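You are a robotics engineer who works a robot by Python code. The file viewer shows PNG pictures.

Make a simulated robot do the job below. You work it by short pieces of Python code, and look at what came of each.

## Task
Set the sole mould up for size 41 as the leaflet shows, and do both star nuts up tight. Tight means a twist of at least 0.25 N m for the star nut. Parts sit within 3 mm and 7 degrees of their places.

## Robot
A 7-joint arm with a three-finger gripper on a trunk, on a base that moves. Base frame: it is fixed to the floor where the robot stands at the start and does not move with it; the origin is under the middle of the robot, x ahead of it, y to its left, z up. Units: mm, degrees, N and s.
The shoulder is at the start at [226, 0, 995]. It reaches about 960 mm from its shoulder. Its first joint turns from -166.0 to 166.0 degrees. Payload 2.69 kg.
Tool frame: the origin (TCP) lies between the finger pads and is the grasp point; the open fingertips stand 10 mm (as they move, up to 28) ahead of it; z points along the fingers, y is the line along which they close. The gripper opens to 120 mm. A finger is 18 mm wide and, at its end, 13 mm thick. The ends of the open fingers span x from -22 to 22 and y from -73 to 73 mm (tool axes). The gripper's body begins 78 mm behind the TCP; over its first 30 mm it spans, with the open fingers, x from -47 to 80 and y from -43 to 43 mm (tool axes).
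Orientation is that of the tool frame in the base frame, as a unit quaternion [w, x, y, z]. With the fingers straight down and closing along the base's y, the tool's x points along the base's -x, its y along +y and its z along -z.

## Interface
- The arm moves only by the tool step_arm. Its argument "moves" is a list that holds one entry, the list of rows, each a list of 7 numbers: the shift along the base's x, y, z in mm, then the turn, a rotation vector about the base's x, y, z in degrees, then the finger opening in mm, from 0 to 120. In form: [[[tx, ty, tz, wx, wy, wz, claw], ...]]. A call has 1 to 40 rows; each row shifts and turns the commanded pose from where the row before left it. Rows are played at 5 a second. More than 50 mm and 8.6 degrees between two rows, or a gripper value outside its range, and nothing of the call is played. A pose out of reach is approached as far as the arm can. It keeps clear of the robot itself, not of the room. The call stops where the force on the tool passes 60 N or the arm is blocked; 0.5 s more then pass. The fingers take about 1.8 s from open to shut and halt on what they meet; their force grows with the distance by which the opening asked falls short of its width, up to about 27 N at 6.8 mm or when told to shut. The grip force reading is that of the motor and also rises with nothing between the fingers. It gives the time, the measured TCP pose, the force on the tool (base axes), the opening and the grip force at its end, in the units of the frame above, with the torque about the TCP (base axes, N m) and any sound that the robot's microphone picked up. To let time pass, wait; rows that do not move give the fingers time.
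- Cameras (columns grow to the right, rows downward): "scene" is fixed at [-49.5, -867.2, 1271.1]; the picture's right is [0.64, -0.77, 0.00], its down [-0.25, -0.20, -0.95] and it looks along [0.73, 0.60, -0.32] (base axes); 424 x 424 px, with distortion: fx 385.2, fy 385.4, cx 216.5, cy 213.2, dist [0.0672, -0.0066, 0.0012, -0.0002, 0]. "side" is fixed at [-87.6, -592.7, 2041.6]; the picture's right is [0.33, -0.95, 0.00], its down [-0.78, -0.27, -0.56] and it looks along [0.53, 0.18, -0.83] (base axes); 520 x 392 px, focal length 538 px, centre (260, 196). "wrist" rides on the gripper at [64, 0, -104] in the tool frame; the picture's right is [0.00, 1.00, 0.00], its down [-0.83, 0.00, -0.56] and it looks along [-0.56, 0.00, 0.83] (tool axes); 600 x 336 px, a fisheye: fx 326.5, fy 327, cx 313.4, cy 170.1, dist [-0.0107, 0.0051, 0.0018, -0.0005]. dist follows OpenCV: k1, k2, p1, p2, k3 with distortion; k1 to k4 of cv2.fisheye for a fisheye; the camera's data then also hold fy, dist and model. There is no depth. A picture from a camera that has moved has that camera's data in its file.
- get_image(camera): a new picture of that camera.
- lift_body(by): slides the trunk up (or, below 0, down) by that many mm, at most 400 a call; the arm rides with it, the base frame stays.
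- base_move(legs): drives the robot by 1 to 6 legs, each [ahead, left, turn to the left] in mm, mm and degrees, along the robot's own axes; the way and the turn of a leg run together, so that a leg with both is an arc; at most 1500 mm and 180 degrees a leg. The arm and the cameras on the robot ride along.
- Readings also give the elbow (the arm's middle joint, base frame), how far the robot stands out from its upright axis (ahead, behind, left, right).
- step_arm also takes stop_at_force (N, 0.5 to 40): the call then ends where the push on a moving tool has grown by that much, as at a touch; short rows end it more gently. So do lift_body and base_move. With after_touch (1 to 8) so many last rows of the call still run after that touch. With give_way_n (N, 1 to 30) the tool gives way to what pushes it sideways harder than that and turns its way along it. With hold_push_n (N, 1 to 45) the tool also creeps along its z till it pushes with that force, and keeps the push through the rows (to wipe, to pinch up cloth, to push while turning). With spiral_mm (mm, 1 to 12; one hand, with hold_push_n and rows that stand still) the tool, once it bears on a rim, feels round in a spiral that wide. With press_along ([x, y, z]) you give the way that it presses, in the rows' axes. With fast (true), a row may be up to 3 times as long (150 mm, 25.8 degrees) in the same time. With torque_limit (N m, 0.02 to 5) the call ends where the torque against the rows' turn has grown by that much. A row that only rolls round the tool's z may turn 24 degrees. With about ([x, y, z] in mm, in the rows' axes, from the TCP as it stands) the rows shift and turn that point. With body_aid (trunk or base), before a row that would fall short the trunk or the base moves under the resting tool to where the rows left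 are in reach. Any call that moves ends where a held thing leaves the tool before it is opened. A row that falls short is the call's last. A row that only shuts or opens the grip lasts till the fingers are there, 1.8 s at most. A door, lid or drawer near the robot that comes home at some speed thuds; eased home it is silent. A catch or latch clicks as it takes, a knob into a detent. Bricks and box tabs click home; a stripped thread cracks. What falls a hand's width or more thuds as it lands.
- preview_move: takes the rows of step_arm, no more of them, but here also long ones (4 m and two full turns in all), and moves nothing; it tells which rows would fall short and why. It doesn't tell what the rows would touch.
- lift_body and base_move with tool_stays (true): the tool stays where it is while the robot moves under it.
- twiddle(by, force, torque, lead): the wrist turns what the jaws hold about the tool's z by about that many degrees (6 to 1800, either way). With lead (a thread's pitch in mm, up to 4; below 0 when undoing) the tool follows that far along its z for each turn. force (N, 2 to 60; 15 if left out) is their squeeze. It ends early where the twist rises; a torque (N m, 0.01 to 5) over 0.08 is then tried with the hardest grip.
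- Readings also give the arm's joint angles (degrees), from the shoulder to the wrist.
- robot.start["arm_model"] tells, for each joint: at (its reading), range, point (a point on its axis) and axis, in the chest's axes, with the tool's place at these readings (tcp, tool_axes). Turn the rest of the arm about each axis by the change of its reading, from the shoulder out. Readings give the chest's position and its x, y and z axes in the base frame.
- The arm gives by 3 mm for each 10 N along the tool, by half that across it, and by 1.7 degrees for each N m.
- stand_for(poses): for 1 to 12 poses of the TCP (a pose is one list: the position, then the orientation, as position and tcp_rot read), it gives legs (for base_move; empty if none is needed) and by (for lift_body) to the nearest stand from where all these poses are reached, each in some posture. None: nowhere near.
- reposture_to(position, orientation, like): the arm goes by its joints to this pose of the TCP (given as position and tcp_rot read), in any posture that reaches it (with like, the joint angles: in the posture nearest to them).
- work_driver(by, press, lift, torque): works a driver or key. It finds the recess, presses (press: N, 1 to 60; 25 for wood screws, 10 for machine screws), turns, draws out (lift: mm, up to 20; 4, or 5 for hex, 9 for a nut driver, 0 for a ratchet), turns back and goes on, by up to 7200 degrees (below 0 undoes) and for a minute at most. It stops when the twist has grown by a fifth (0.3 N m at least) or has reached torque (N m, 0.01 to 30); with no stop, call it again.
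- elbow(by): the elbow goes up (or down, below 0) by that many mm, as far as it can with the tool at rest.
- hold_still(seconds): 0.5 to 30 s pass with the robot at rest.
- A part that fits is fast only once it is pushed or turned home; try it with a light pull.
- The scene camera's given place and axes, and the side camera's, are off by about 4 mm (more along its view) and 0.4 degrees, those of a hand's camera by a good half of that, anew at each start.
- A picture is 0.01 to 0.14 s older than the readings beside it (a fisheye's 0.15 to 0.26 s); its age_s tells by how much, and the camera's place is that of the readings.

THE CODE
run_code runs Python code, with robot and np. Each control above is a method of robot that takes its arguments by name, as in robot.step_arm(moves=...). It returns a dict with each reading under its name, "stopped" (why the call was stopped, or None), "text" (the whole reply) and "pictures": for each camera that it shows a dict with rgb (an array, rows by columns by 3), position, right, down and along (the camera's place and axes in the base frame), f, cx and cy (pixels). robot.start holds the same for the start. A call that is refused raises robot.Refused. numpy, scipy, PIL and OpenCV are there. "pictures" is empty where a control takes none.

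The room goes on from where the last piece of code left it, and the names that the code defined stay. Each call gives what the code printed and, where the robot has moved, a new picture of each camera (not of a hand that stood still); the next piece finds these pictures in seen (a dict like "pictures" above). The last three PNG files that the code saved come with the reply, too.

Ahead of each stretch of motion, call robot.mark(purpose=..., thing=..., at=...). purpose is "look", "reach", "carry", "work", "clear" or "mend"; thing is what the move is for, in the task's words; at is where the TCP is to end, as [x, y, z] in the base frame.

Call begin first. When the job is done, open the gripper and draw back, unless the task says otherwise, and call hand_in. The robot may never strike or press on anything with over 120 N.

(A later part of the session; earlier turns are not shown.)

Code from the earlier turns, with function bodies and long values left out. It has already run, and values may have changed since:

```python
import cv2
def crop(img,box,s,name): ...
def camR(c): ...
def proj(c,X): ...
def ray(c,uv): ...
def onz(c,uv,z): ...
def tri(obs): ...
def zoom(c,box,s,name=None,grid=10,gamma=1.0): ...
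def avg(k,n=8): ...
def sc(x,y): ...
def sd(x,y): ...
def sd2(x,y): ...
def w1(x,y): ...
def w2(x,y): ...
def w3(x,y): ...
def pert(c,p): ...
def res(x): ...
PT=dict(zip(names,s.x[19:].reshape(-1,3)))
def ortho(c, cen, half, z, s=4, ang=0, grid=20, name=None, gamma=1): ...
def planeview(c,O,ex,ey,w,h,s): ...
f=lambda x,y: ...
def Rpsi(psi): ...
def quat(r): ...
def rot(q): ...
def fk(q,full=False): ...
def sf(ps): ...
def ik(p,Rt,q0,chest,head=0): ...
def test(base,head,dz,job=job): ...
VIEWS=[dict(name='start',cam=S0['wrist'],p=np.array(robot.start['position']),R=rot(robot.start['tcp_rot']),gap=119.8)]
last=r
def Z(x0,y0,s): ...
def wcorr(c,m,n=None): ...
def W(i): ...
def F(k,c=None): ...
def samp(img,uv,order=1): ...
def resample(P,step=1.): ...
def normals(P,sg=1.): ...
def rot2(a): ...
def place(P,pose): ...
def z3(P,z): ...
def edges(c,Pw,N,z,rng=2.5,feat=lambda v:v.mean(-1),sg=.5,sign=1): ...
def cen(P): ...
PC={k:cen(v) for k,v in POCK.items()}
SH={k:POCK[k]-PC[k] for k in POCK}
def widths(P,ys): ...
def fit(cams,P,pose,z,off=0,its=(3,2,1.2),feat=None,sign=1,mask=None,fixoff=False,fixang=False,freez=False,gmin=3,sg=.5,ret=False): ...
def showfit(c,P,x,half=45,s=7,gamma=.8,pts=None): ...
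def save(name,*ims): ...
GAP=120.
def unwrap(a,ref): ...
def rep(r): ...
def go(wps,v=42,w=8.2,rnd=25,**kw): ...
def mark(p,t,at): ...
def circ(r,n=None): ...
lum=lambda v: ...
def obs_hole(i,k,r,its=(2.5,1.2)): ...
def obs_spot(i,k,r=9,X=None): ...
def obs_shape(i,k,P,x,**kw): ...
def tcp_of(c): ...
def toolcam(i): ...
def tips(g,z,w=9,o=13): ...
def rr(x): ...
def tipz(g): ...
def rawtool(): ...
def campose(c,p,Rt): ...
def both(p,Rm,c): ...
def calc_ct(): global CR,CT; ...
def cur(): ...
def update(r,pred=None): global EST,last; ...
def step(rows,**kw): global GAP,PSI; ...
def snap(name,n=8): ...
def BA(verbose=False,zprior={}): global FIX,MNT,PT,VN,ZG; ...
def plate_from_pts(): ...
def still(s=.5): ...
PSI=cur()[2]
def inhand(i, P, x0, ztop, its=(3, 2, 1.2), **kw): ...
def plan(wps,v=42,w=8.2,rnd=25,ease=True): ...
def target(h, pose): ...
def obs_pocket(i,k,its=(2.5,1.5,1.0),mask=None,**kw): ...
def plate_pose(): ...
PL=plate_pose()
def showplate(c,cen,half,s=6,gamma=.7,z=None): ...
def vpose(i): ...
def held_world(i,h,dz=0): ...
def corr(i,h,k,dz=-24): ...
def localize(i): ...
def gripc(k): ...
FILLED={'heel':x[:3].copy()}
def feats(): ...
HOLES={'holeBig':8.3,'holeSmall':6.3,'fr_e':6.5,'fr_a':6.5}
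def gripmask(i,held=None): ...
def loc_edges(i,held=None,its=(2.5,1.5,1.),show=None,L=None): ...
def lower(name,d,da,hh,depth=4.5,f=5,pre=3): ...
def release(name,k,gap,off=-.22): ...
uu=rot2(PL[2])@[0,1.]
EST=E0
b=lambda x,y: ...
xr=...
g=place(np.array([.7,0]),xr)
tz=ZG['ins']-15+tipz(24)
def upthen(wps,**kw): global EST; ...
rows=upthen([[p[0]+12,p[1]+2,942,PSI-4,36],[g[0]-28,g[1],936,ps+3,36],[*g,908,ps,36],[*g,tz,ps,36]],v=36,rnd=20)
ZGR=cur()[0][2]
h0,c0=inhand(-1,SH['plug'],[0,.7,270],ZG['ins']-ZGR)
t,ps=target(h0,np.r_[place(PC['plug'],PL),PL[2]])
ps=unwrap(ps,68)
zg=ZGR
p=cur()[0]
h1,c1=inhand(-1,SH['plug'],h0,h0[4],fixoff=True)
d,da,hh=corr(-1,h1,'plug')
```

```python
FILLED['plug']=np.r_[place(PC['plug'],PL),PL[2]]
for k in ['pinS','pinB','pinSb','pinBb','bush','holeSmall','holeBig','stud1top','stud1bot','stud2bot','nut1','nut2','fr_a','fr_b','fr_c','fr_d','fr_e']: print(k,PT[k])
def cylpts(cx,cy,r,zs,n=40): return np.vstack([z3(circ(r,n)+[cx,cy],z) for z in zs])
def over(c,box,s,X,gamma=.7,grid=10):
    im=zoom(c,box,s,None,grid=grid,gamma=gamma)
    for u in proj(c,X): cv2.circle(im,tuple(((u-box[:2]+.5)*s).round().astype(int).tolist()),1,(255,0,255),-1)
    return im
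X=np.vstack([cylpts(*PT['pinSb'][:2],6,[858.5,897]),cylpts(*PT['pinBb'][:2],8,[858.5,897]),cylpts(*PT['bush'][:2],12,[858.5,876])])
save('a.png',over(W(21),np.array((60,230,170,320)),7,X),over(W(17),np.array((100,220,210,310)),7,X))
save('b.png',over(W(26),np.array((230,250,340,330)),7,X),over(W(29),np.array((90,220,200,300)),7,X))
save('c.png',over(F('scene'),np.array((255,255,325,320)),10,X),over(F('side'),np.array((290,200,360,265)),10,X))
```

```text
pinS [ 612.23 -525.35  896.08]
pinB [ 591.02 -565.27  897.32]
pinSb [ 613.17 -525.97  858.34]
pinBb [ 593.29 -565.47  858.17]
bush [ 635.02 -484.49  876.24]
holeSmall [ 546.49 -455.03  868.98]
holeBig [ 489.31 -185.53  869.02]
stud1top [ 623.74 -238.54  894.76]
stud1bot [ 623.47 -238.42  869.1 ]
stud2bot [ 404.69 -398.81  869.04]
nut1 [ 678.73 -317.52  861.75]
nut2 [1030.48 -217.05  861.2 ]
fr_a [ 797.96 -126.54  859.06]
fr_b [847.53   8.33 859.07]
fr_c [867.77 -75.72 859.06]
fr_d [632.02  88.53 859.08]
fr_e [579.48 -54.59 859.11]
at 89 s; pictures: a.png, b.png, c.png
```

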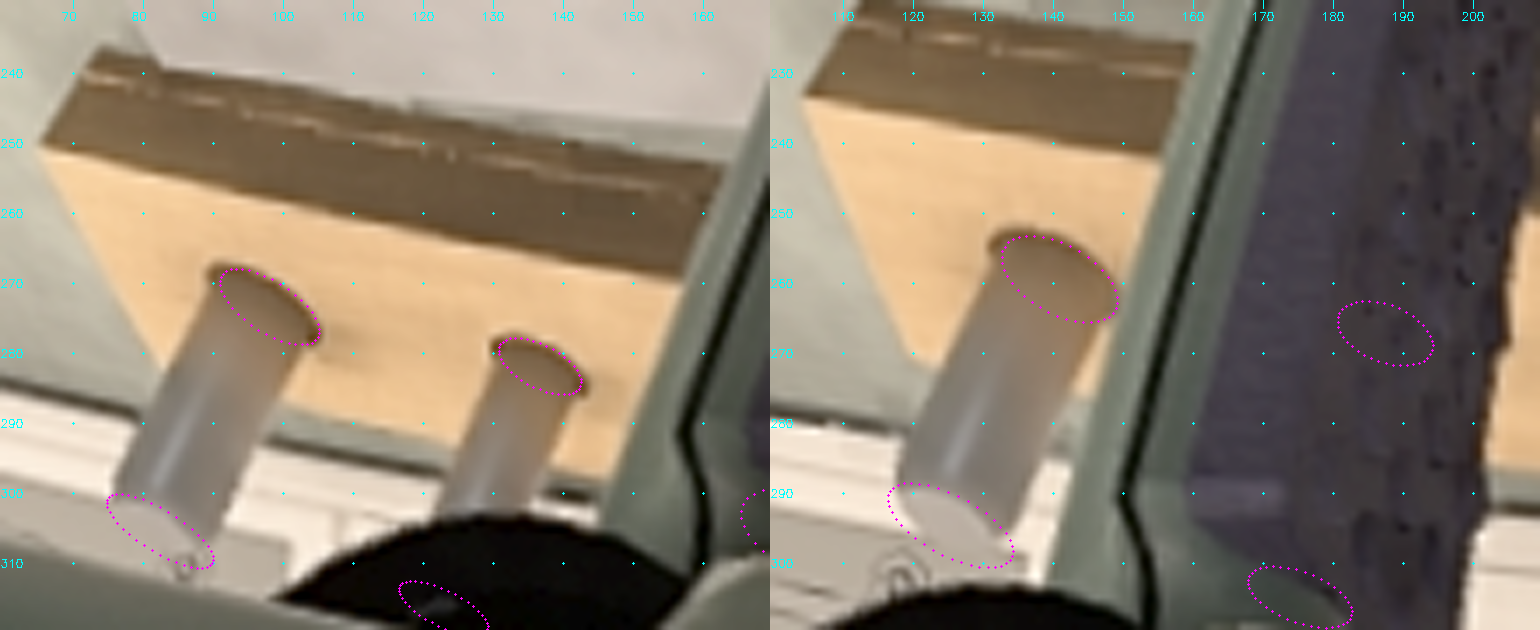

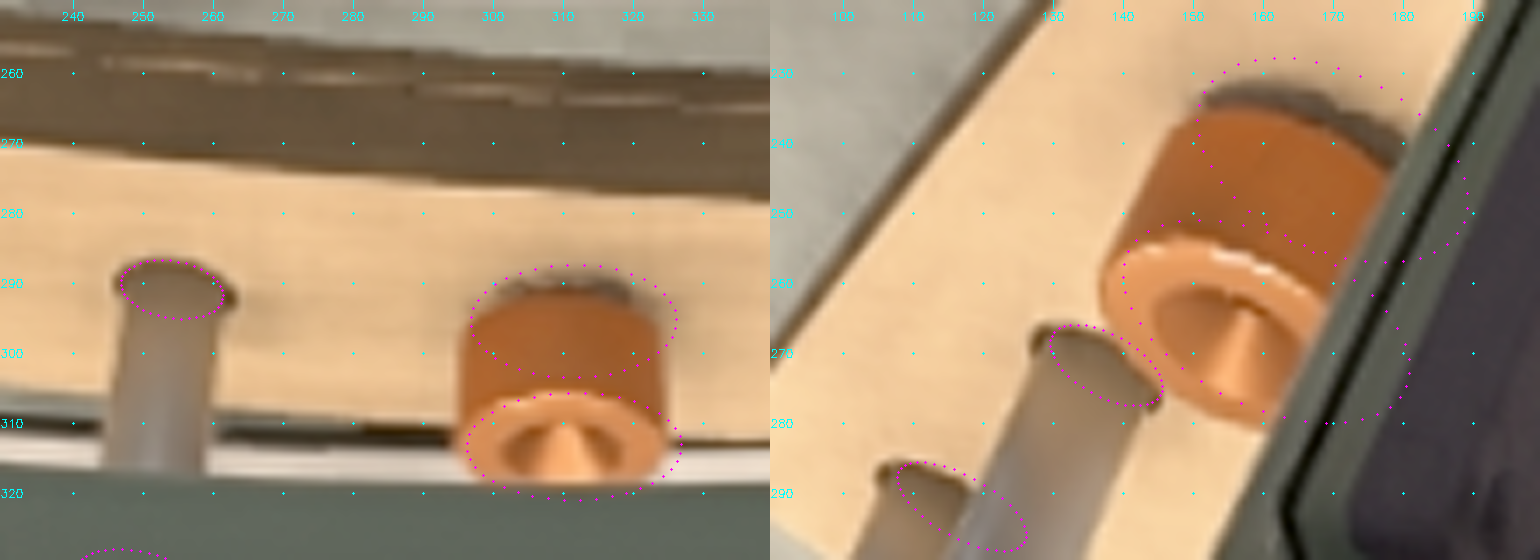

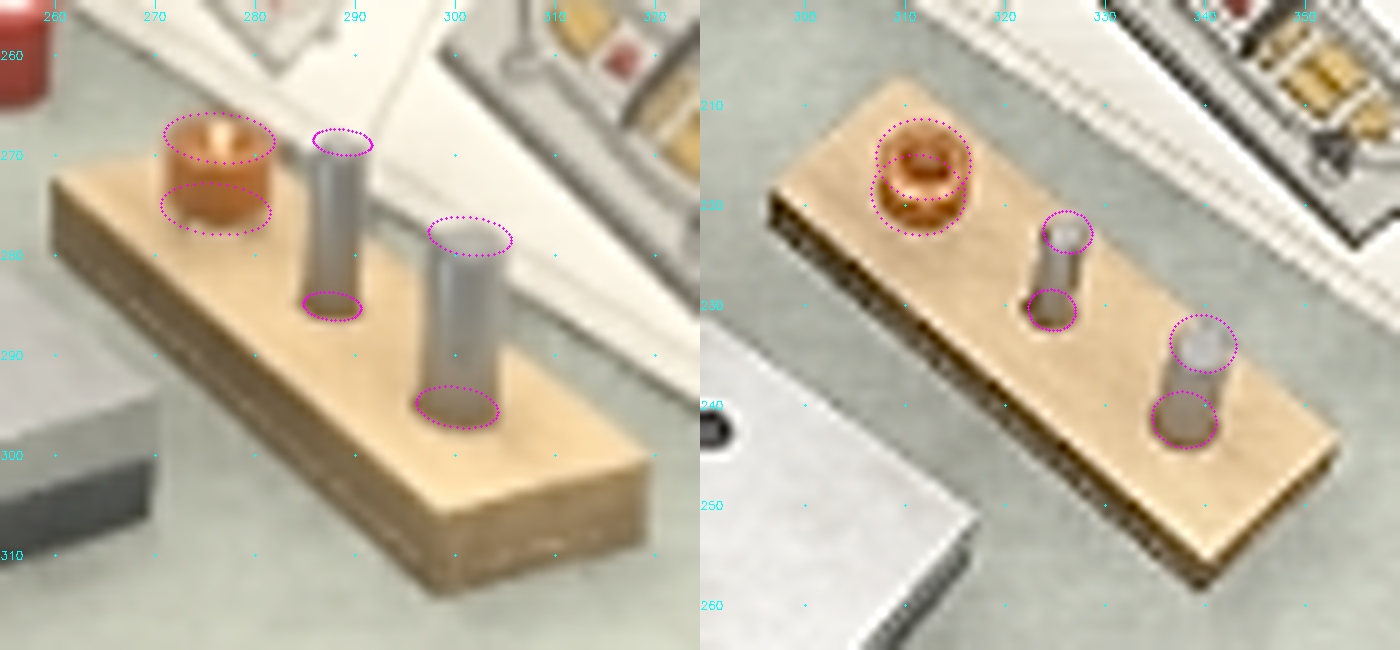

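```python
cs=(np.array([PT[k][:2] for k in ['cornNL','cornFL','cornFR','cornNR']])-PL[:2])@rot2(PL[2]);print(cs)
EDG={'far':(0,102.5,1),'near':(0,-102.5,-1),'left':(1,185,1),'right':(1,-185,-1)}
def edgepts(k):
    ax,val,sg=EDG[k];s_=np.arange(-178,179,3.) if ax==0 else np.arange(-96,97,3.)
    P=np.zeros((len(s_),2));P[:,ax]=val;P[:,1-ax]=s_;N=np.zeros_like(P);N[:,ax]=sg
    return place(P,PL),N@rot2(PL[2]).T
for k in EDG:
    o=[]
    for i in (0,1,7,11,17,21,26,30):
        P,N=edgepts(k);t,g=edges(W(i),P,N,ZG['plate'],2,None);uv=proj(W(i),z3(P,ZG['plate']));ok=g>5
        if ok.any(): ok[ok]=gripmask(i)[uv[ok,1].astype(int),uv[ok,0].astype(int)]==0
        if ok.sum()>12: o.append((i,int(ok.sum()),float(np.median(t[ok]).round(2))))
    print(k,o)
for i in (21,22,26,27): fit(W(i),circ(6.3),[*PT['holeSmall'][:2],0],ZG['plate'],0,its=(2,1.2),feat=lum,fixang=True)
for i in (0,7,8,11,12): fit(W(i),circ(8.3),[*PT['holeBig'][:2],0],ZG['plate'],0,its=(2,1.2),feat=lum,fixang=True)
ps=68.4;ty=rot2(ps)@[0,1.]
pinS=np.array([612.6,-526.2]);pinB=np.array([592.7,-565.8])
g=pinS-1.0*ty;tz=898.5;p=cur()[0]
mark('reach','thin guide pin',[*g,tz])
rows=upthen([[p[0]+3,p[1]-12,945,ps,32],[g[0]-8,g[1]+22,955,ps,28],[*g,936,ps,28],[*g,tz,ps,28]],v=40,rnd=18)
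step(rows);still();v=snap('pinS around')
X=cylpts(*pinS,5.5,[858.5,894])
save('a.png',over(W(-1),np.array((200,20,420,220)),5,X))
```

```text
[[-102.45  184.62]
 [ 102.22  185.59]
 [ 102.61 -184.27]
 [-102.98 -185.26]]
far [(0, 43, 0.1), (1, 52, 0.3), (17, 40, -0.3), (21, 39, -0.1), (26, 52, -0.1), (30, 49, -0.1)]
near [(0, 94, -0.5), (7, 32, -0.75), (11, 31, -0.9), (30, 40, -1.4)]
left [(1, 43, 0.4), (7, 29, 0.4), (21, 32, 0.5)]
right [(0, 60, -1.3), (11, 37, -1.2), (17, 45, -1.3), (21, 45, -1.1), (26, 29, -1.1)]
fit [ 546.3  -455.09    0.     -0.07  869.01] n 39 of 39 med 0.082
fit [ 546.15 -455.02   -0.     -0.11  869.01] n 39 of 39 med 0.097
fit [ 546.34 -455.13    0.     -0.02  869.01] n 39 of 39 med 0.088
fit [ 546.35 -455.22   -0.     -0.03  869.01] n 39 of 39 med 0.068
fit [ 489.25 -185.49    0.     -0.14  869.01] n 52 of 52 med 0.107
fit [ 489.32 -185.56    0.     -0.03  869.01] n 52 of 52 med 0.095
fit [ 489.33 -185.48   -0.     -0.03  869.01] n 52 of 52 med 0.096
fit [ 489.32 -185.79   -0.     -0.1   869.01] n 52 of 52 med 0.109
fit [ 489.42 -185.71   -0.     -0.11  869.01] n 52 of 52 med 0.122
12 every row is in reach
   meas-pred [-0.31  0.8  -0.97] [ 0.01 -0.16  0.02]
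t 91.9 pos [ 613.36 -526.13  897.96] psi 68.41 tilt [0.08 0.01] F [-0.1, 1.1, -0.8] T [-0.02, 0.03, -0.01] gap 29.0 0.1 
   q [41.4, 106.9, 89.6, 78.7, 73.6, 93.6, 10.5] elb [647.5, -171.3, 1099.5] trunk [-572.0, 41.0] STOP None
   >> joints allow a turn about the tool's z of: [160.0, -190.0]
t 92.4 pos [ 612.79 -526.17  897.95] psi 68.41 tilt [ 0.28 -0.08] F [0.5, -0.6, 1.2] T [0.01, 0.0, 0.05] gap 29.0 0.0 
   q [41.4, 106.9, 89.6, 78.7, 73.7, 93.6, 10.4] elb [647.5, -171.3, 1099.5] trunk [-572.0, 41.0] STOP None
   >> mean force: [-0.13, -0.31, 0.12]
view 33 pinS around
at 92 s; pictures: scene, wrist, side, a.png
```

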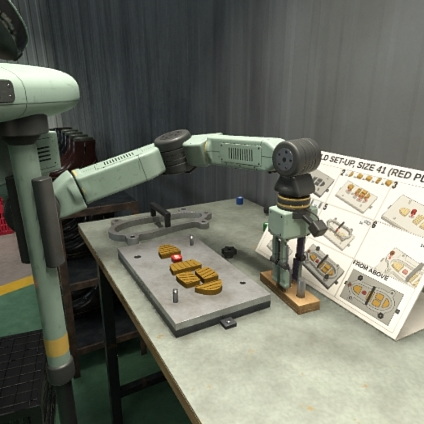

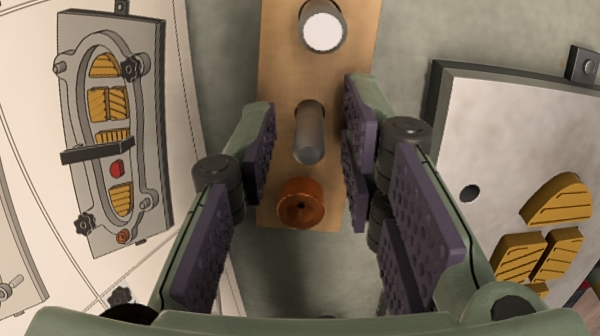

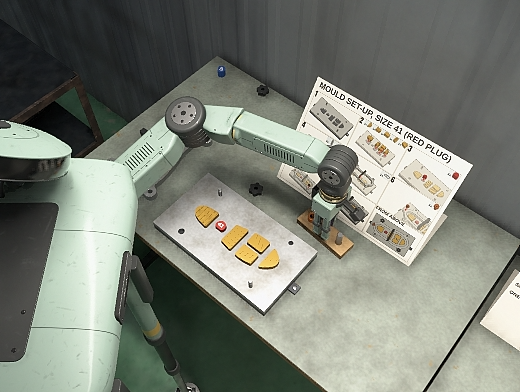

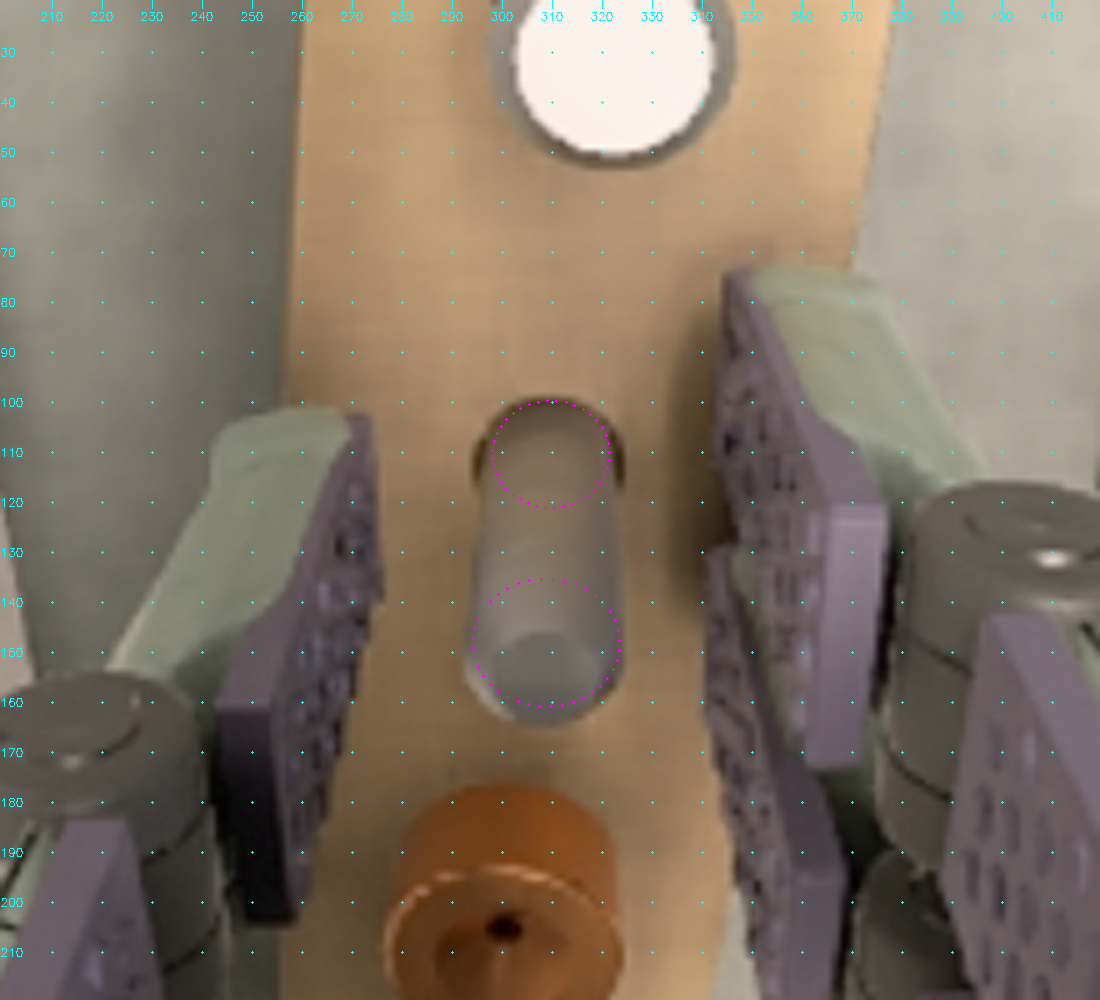

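```python
EDG={'far':(0,102.45,1),'near':(0,-101.8,-1),'left':(1,185.4,1),'right':(1,-183.8,-1)}
PT['holeSmall'][:2]=[546.3,-455.1];HOLES['holeSmall']=6.25;HOLES['holeBig']=8.25
_feats=feats
def feats():
    L=_feats()
    for k in EDG: P,N=edgepts(k);L.append((k+'edge',P,N,ZG['plate'],None,1))
    return L
loc_edges(-1)
c=W(-1)
x1=fit(c,circ(7),[*(pinS+uu*1.2),0],859,0,its=(1.5,1),feat=lum,fixang=True,mask=lambda c,Pw,N,P:(N@uu)<0.2)
for z in (896,897.5,899):
    print(z);x2=fit(c,circ(6.4),[*pinB,0],z,0,its=(2.5,1.5,1),feat=lum,sign=-1,fixang=True)
    print(onz(c,[308,155],z),onz(c,[308,164.3],z-2)[:2]-uu*6)
x3=fit(c,circ(12),[*PT['bush'][:2],0],876,0,its=(2,1.5,1),fixang=True)
ex=PT['leafBR']-PT['leafBL'];ex/=np.linalg.norm(ex);ey=PT['leafBL']-PT['leafTL'];ey/=np.linalg.norm(ey)
save('a.png',planeview(c,PT['leafTL']+ex*110+ey*150,ex,ey,220,150,6))
```

```text
loc 33 [-0.08  0.15  0.07 -0.02  0.01 -0.13] pts 271 med px 0.34
fit [ 613.17 -525.12   -0.      0.3   859.  ] n 24 of 43 med 0.026
896
fit [ 592.41 -565.06    0.     -0.27  896.  ] n 40 of 40 med 0.004
[ 613.5  -524.59  896.  ] [ 613.34 -525.18]
897.5
fit [ 592.35 -565.3    -0.     -0.34  897.5 ] n 40 of 40 med 0.002
[ 613.14 -525.42  897.5 ] [ 612.96 -526.07]
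899
fit [ 592.3  -565.55    0.     -0.44  899.  ] n 40 of 40 med 0.005
[ 612.78 -526.25  899.  ] [ 612.58 -526.96]
fit [ 634.08 -483.89   -0.     -0.44  876.  ] n 69 of 75 med 0.113
at 92 s; pictures: a.png
```

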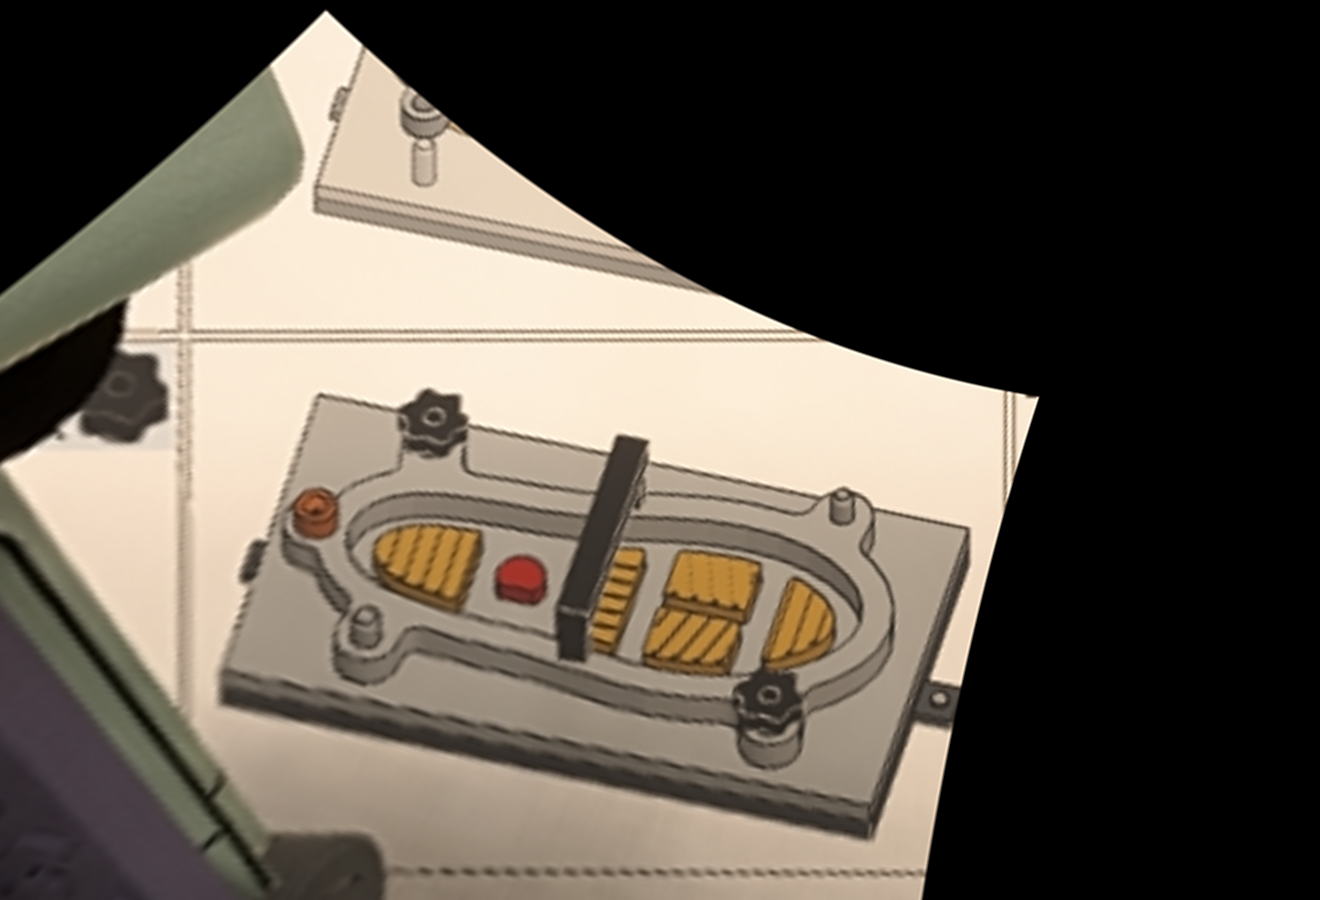

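```python
pinB=np.array([592.4,-565.2]);bush=np.array([634.1,-483.9])
step([[1.1,.35,0,0,0,0,20],[0,0,0,0,0,0,5],[0,0,0,0,0,0,5],[0,0,0,0,0,0,5]])
v=snap('pinS grip');loc_edges(-1)
def handcam(i): return wcorr(campose(VIEWS[i]['raw'],np.zeros(3),Rpsi(0)),MNT)
ZGR=vpose(-1)[0][2];gy=6-last['finger_gap']/2-.3;print(ZGR,gy)
X=np.vstack([cylpts(0,gy,6,[859-ZGR,895-ZGR]),cylpts(0,gy,4.1,[897-ZGR])])
save('a.png',over(handcam(-1),np.array((240,60,380,200)),7,X,gamma=.55))
```

```text
meas-pred [0.32 0.98 0.33] [0.43 0.52 0.  ]
t 93.6 pos [ 614.21 -524.85  898.28] psi 68.42 tilt [-0.24  0.36] F [0.0, 0.1, 0.2] T [0.03, -0.01, 0.02] gap 10.0 16.7 
   q [41.6, 106.8, 89.6, 78.2, 73.4, 94.0, 10.8] elb [651.0, -167.1, 1099.0] trunk [-572.0, 41.0] STOP None
   >> mean force: [0.07, -0.13, -0.02]
   >> joints allow a turn about the tool's z of: [160.0, -190.0]
view 34 pinS grip
loc 34 [-0.62 -0.27 -0.54 -0.12 -0.01 -0.12] pts 326 med px 0.32
897.6167153135793 0.7
at 94 s; pictures: scene, wrist, side, a.png
```

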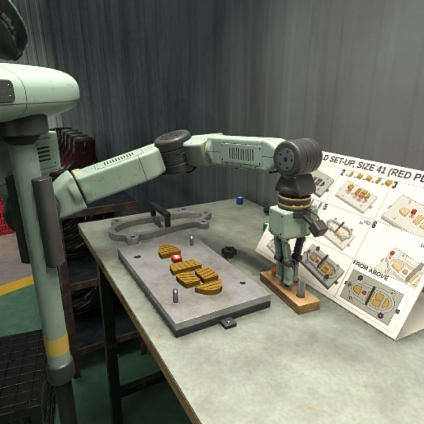

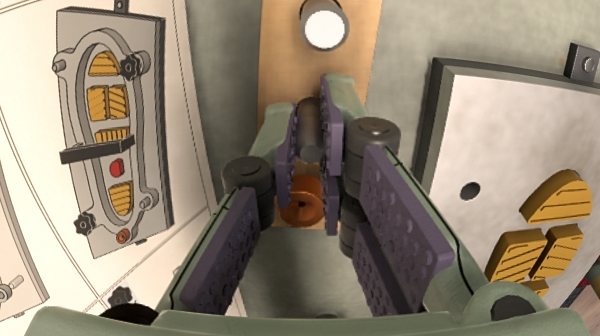

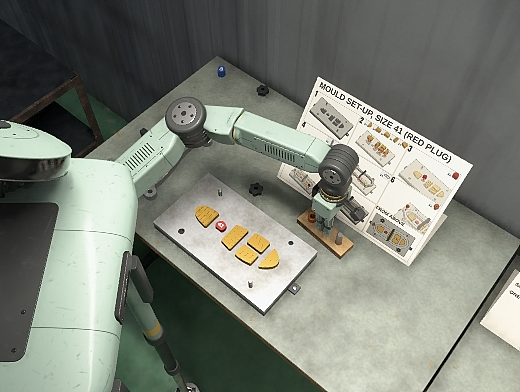

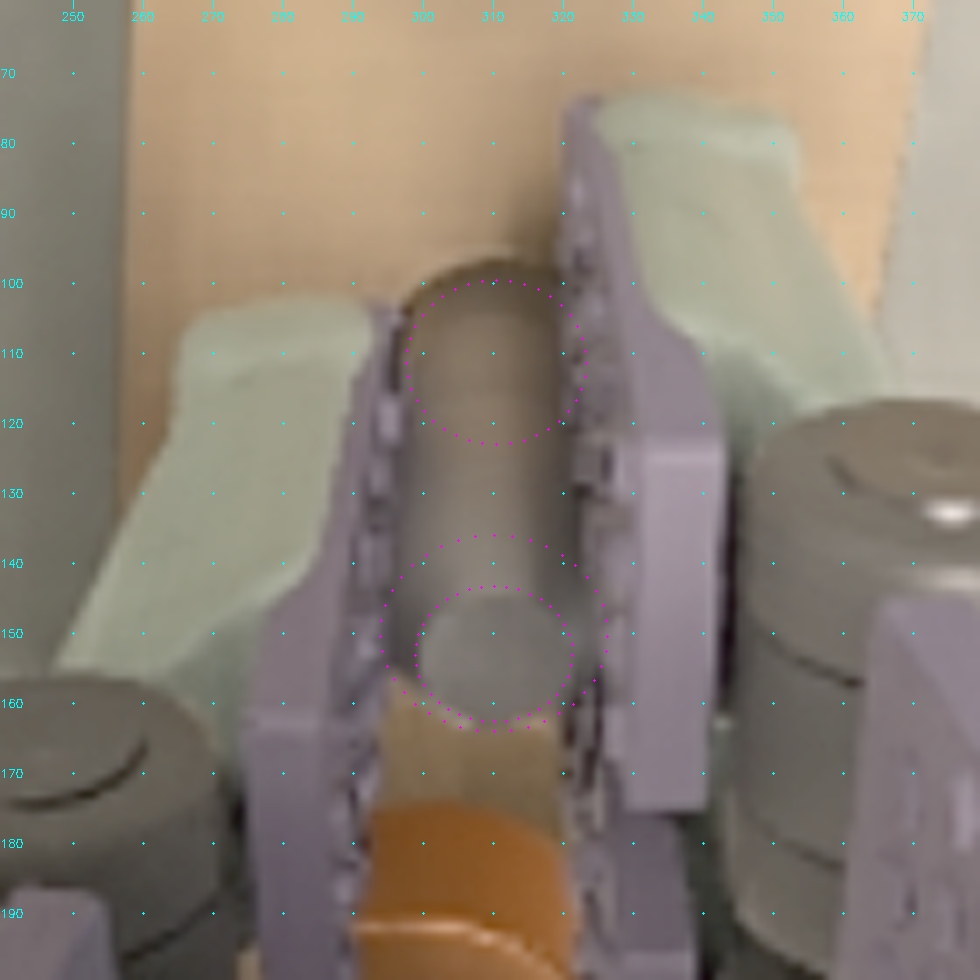

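```python
hp=np.array([0,.7,0,0,897-ZGR]);t=PT['holeSmall'][:2]-rot2(ps)@hp[:2];p=cur()[0]
mark('carry','thin guide pin',[*t,908])
rows=upthen([[p[0],p[1],932,ps,5],[p[0]-15,p[1]+16,946,ps,5],[t[0]+8,t[1]-8,945,ps,5],[*t,932,ps,5]],v=28,rnd=15)
step(rows);still();v=snap('pinS over hole');loc_edges(-1,(circ(6),hp,52),show='b.png')
def corr2(i,h,xy,L,zref):
    b,a=held_world(i,h,-L);d=np.asarray(xy[:2])-b[:2];print('bottom',b,'above %.1f'%(b[2]-zref),'corr',d);return d,b[2]-zref
d,hh=corr2(-1,hp,PT['holeSmall'],52,ZG['plate'])
X=np.vstack([cylpts(0,.7,6,[hp[4]-50,hp[4]-2]),cylpts(0,.7,4.1,[hp[4]])])
S2={k:avg(k,2) for k in ['scene','side']}
Xw=np.vstack([cylpts(*held_world(-1,hp,-52)[0][:2],6,[held_world(-1,hp,-52)[0][2]]),cylpts(*PT['holeSmall'][:2],6.3,[869])])
save('a.png',over(handcam(-1),np.array((250,60,370,200)),6,X,gamma=.55),over(F('scene',S2['scene']),np.array((215,235,275,295)),14,Xw))
```

```text
8 every row is in reach
   meas-pred [-1.21 -1.92  1.63] [-0.2  -0.31 -0.05]
t 95.5 pos [ 545.74 -457.27  933.63] psi 68.35 tilt [ 0.31 -0.2 ] F [0.2, 0.3, -1.7] T [-0.02, 0.01, 0.0] gap 10.0 16.1 
   q [32.5, 111.1, 82.1, 98.5, 68.3, 94.1, -2.2] elb [659.1, -117.5, 1130.8] trunk [-572.0, 41.0] STOP None
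   >> joints allow a turn about the tool's z of: [170.0, -170.0]
t 96.0 pos [ 546.04 -457.29  933.17] psi 68.37 tilt [ 0.13 -0.06] F [0.0, -0.9, -0.5] T [-0.02, 0.03, -0.02] gap 10.0 16.7 
   q [32.6, 111.0, 82.2, 98.4, 68.2, 94.2, -2.1] elb [659.1, -117.5, 1130.8] trunk [-572.0, 41.0] STOP None
   >> mean force: [0.01, -0.06, -0.07]
view 35 pinS over hole
loc 35 [ 0.17  0.29 -0.25  0.01 -0.03  0.01] pts 312 med px 0.33
bottom [ 545.76 -456.79  880.33] above 11.3 corr [0.54 1.69]
at 96 s; pictures: scene, wrist, side, b.png, a.png
```

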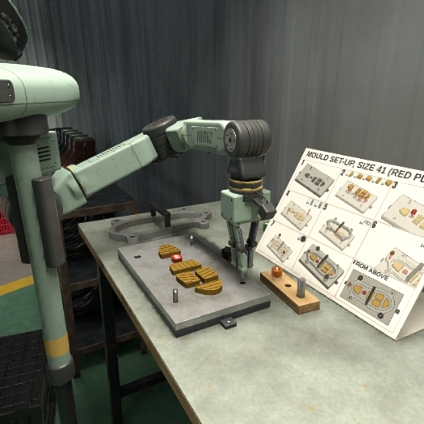

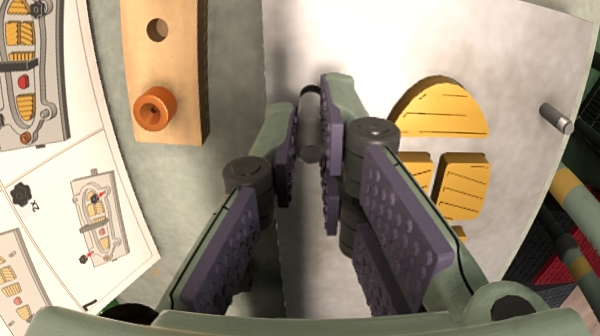

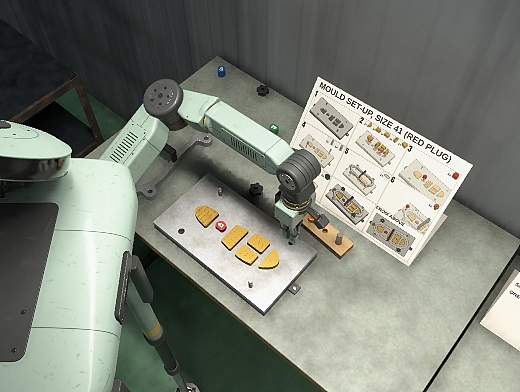

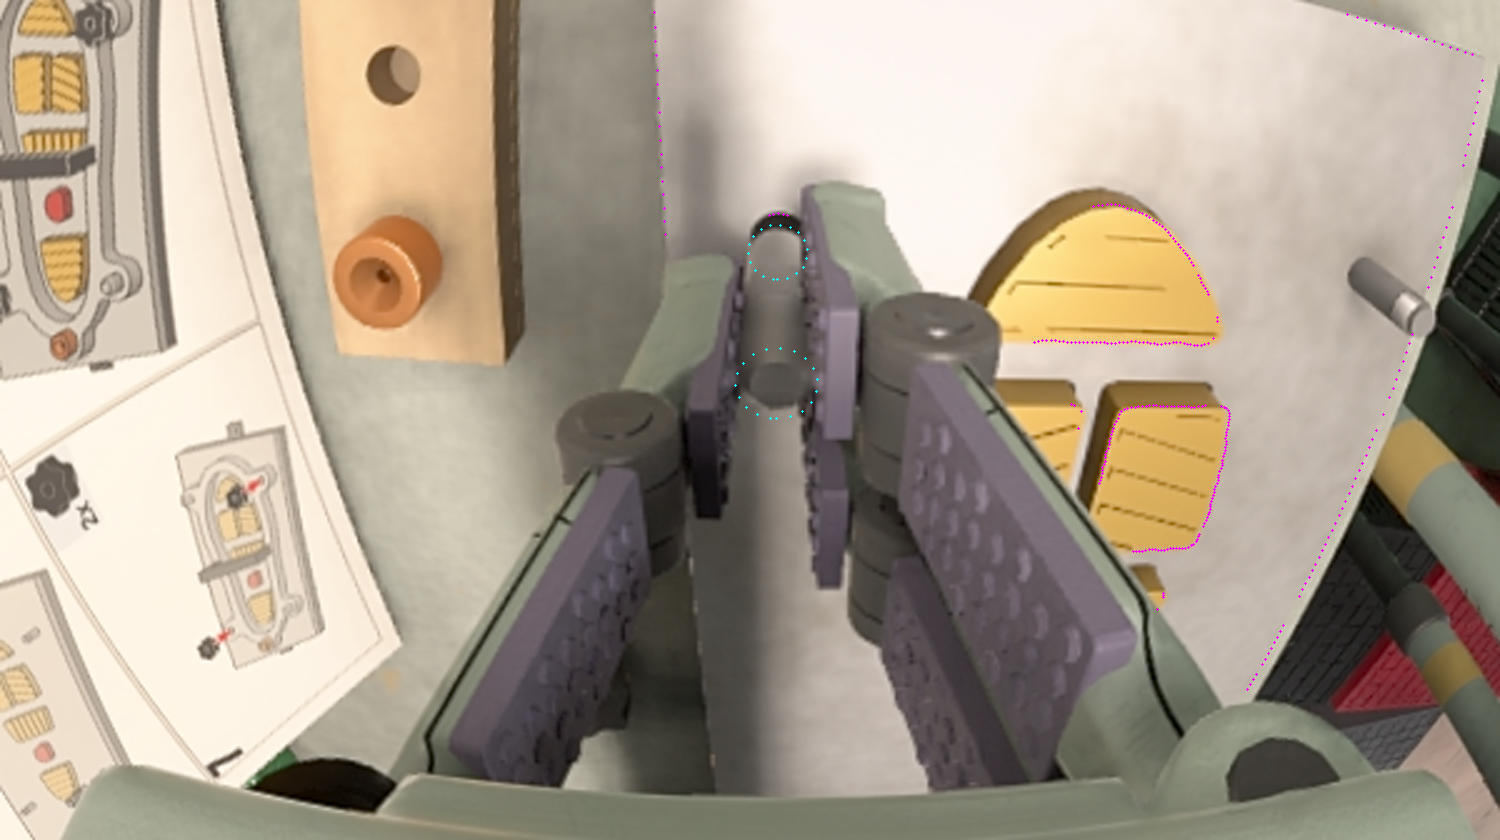

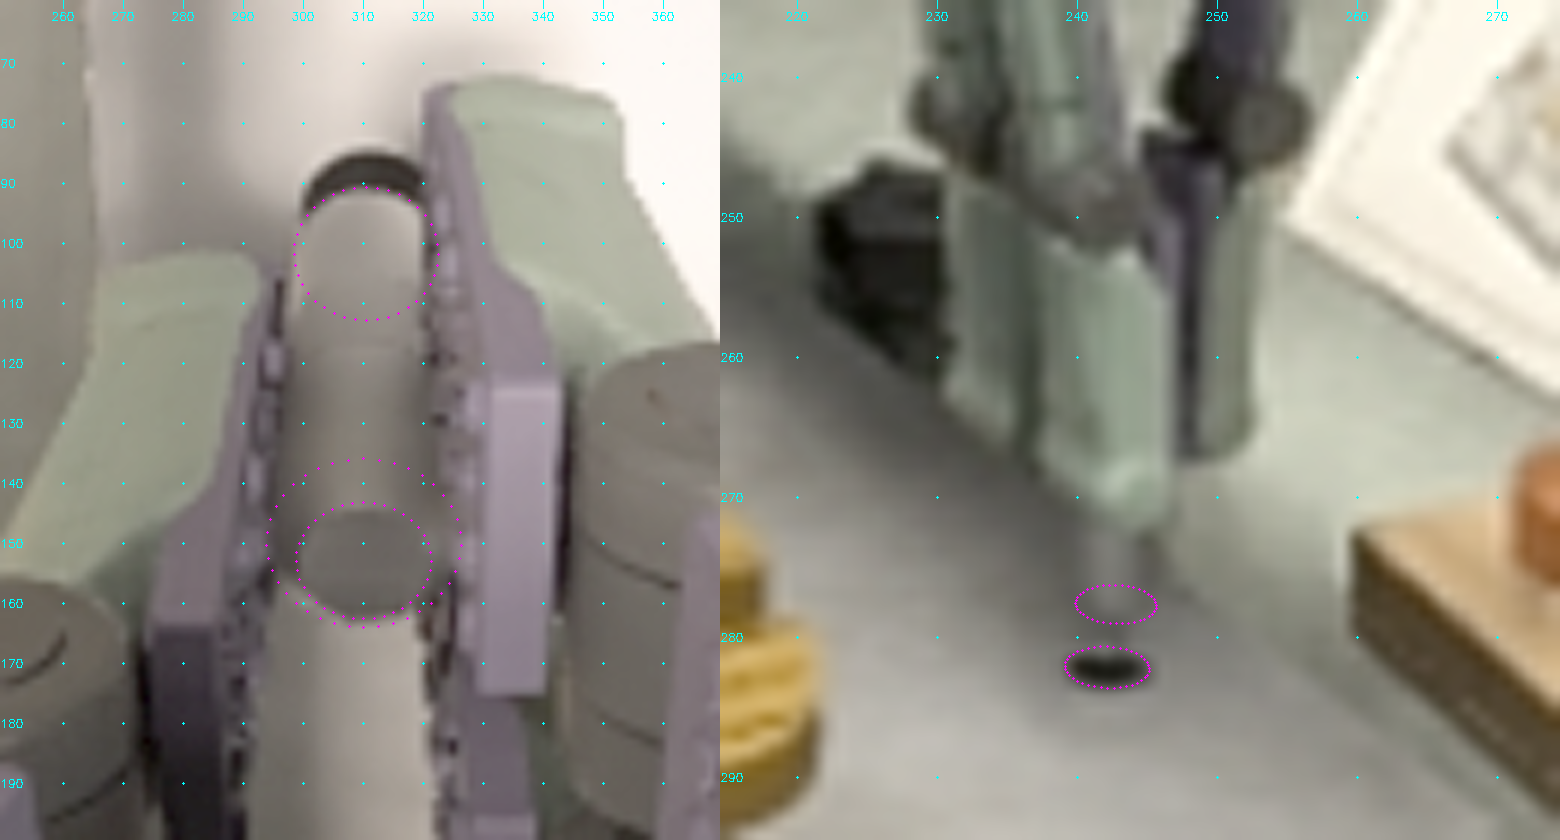

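```python
def insert(name,d,hh,depth,f=8,da=0,pre=3,stp=3.):
    p=cur()[0];mark('carry',name,[p[0]+d[0],p[1]+d[1],p[2]-hh-depth+3]);n=int(np.ceil((pre+depth)/stp))
    step([[d[0],d[1],-(hh-pre),0,0,da,GAP]]+[[0,0,-(pre+depth)/n,0,0,0,GAP]]*n,stop_at_force=f);still();return snap(name+' in')
insert('thin guide pin',d*.8,hh,19)
loc_edges(-1,(circ(6),hp,52));d,hh=corr2(-1,hp,PT['holeSmall'],52,ZG['plate'])
save('a.png',over(handcam(-1),np.array((250,60,370,200)),6,X,gamma=.55))
```

```text
t 98.6 pos [ 546.36 -455.99  906.98] psi 68.37 tilt [ 0.12 -0.14] F [0.1, 0.3, 0.2] T [0.03, 0.02, 0.01] gap 10.0 16.7 
   q [32.1, 109.4, 84.1, 100.5, 70.0, 92.0, -2.8] elb [666.8, -115.2, 1119.0] trunk [-572.0, 41.0] STOP stopped in row 9: the force on the tool changed by as much as was asked; the commanded pose now lies on the row's line, as far along as the tool got
   >> joints allow a turn about the tool's z of: [170.0, -170.0]
   >> stopped in row 9: the force on the tool changed by as much as was asked; the commanded pose now lies on the row's line, as far along as the tool got
t 99.1 pos [ 546.36 -455.99  906.98] psi 68.37 tilt [ 0.12 -0.14] F [0.9, 0.1, 1.0] T [-0.02, -0.03, -0.03] gap 10.0 16.3 
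   q [32.1, 109.4, 84.1, 100.5, 70.0, 92.0, -2.9] elb [666.8, -115.2, 1119.0] trunk [-572.0, 41.0] STOP None
   >> mean force: [0.33, 0.01, 0.58]
view 36 thin guide pin in
loc 36 [ 0.17  0.57 -0.6   0.02 -0.04 -0.06] pts 277 med px 0.34
bottom [ 546.14 -455.26  853.79] above -15.2 corr [0.16 0.16]
at 99 s; pictures: scene, wrist, side, a.png
```

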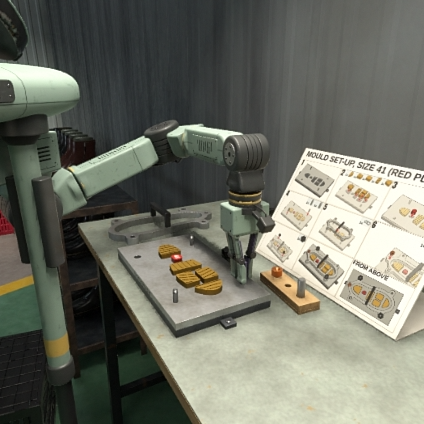

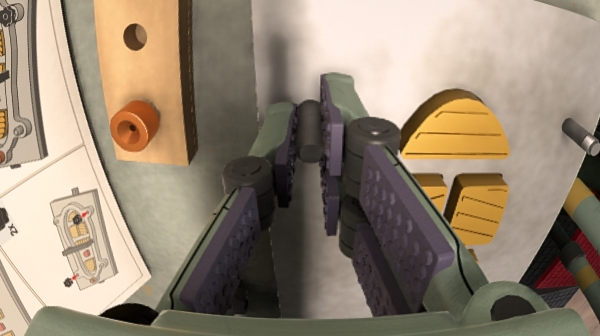

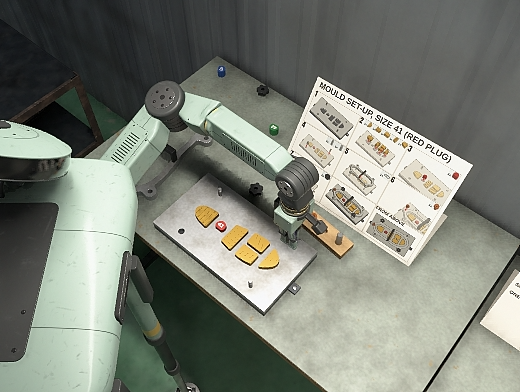

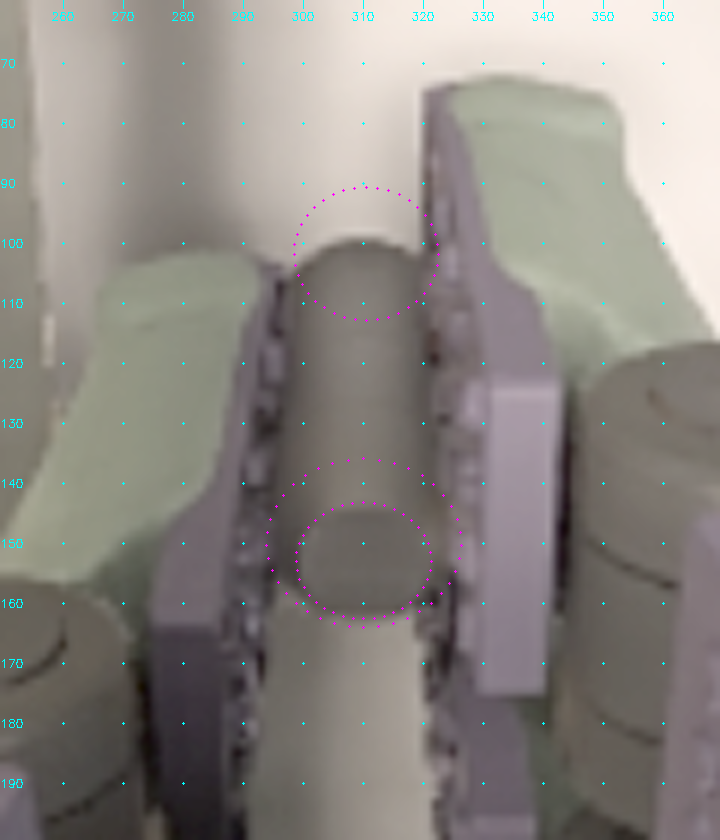

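```python
p=cur()[0];mark('clear','thin guide pin',[p[0],p[1],945])
step([[0,0,0,0,0,0,28]])
ps=68.4;g=pinB-.6*ty;tz=898.5
mark('reach','thick guide pin',[*g,tz])
rows=upthen([[p[0],p[1],944,ps,28],[p[0]+10,p[1]-24,953,ps,28],[g[0]-6,g[1]+15,948,ps,28],[*g,934,ps,28],[*g,tz,ps,28]],v=36,rnd=14)
step(rows);still();v=snap('pinB around');loc_edges(-1)
print(vpose(-1)[0],g)
X=np.vstack([cylpts(*pinB,7.7,[859,895]),cylpts(*pinB,6,[897])])
save('a.png',over(W(-1),np.array((200,20,420,220)),5,X))
t=PT['holeBig'][:2]-.6*ty;p=cur()[0]
for ps_ in (68.4,20,110):
    print(robot.preview_move(moves=[[[0,0,70,0,0,0,9],[t[0]-p[0],t[1]-p[1],-15,0,0,ps_-68.4,9],[0,0,-20,0,0,0,9],[0,0,-28,0,0,0,9]]])['text'])
```

```text
meas-pred [-0.05  0.1  -0.  ] [ 0.  0. -0.]
t 99.9 pos [ 546.33 -455.93  906.98] psi 68.37 tilt [ 0.12 -0.14] F [1.5, -0.4, 0.4] T [0.04, -0.04, -0.01] gap 28.3 0.0 
   q [32.1, 109.4, 84.1, 100.5, 70.0, 92.0, -2.9] elb [666.8, -115.2, 1119.0] trunk [-572.0, 41.0] STOP None
   >> mean force: [0.18, 0.14, -0.02]
   >> joints allow a turn about the tool's z of: [170.0, -170.0]
9 every row is in reach
   meas-pred [0.49 1.79 0.32] [-0.08 -0.2  -0.08]
t 102.1 pos [ 593.23 -564.43  898.68] psi 68.36 tilt [ 0.1  -0.04] F [-1.1, -0.3, 0.4] T [-0.01, 0.01, -0.03] gap 28.3 0.1 
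   q [48.7, 106.4, 90.7, 71.2, 74.4, 94.5, 10.8] elb [625.0, -203.9, 1099.0] trunk [-572.0, 41.0] STOP None
   >> joints allow a turn about the tool's z of: [160.0, -190.0]
t 102.6 pos [ 593.51 -563.87  899.24] psi 68.41 tilt [ 0.14 -0.14] F [-0.4, 0.3, -0.3] T [0.0, -0.01, -0.02] gap 28.3 0.1 
   q [48.7, 106.4, 90.7, 71.2, 74.4, 94.5, 10.8] elb [625.0, -203.9, 1099.0] trunk [-572.0, 41.0] STOP None
   >> mean force: [0.15, 0.03, 0.14]
view 37 pinB around
loc 37 [ 0.27  0.47  0.16  0.04 -0.   -0.07] pts 162 med px 0.12
[ 593.85 -563.36  899.43] [ 592.96 -565.42]
every row is in reach
every row is in reach
every row is in reach
at 103 s; pictures: scene, wrist, side, a.png
```

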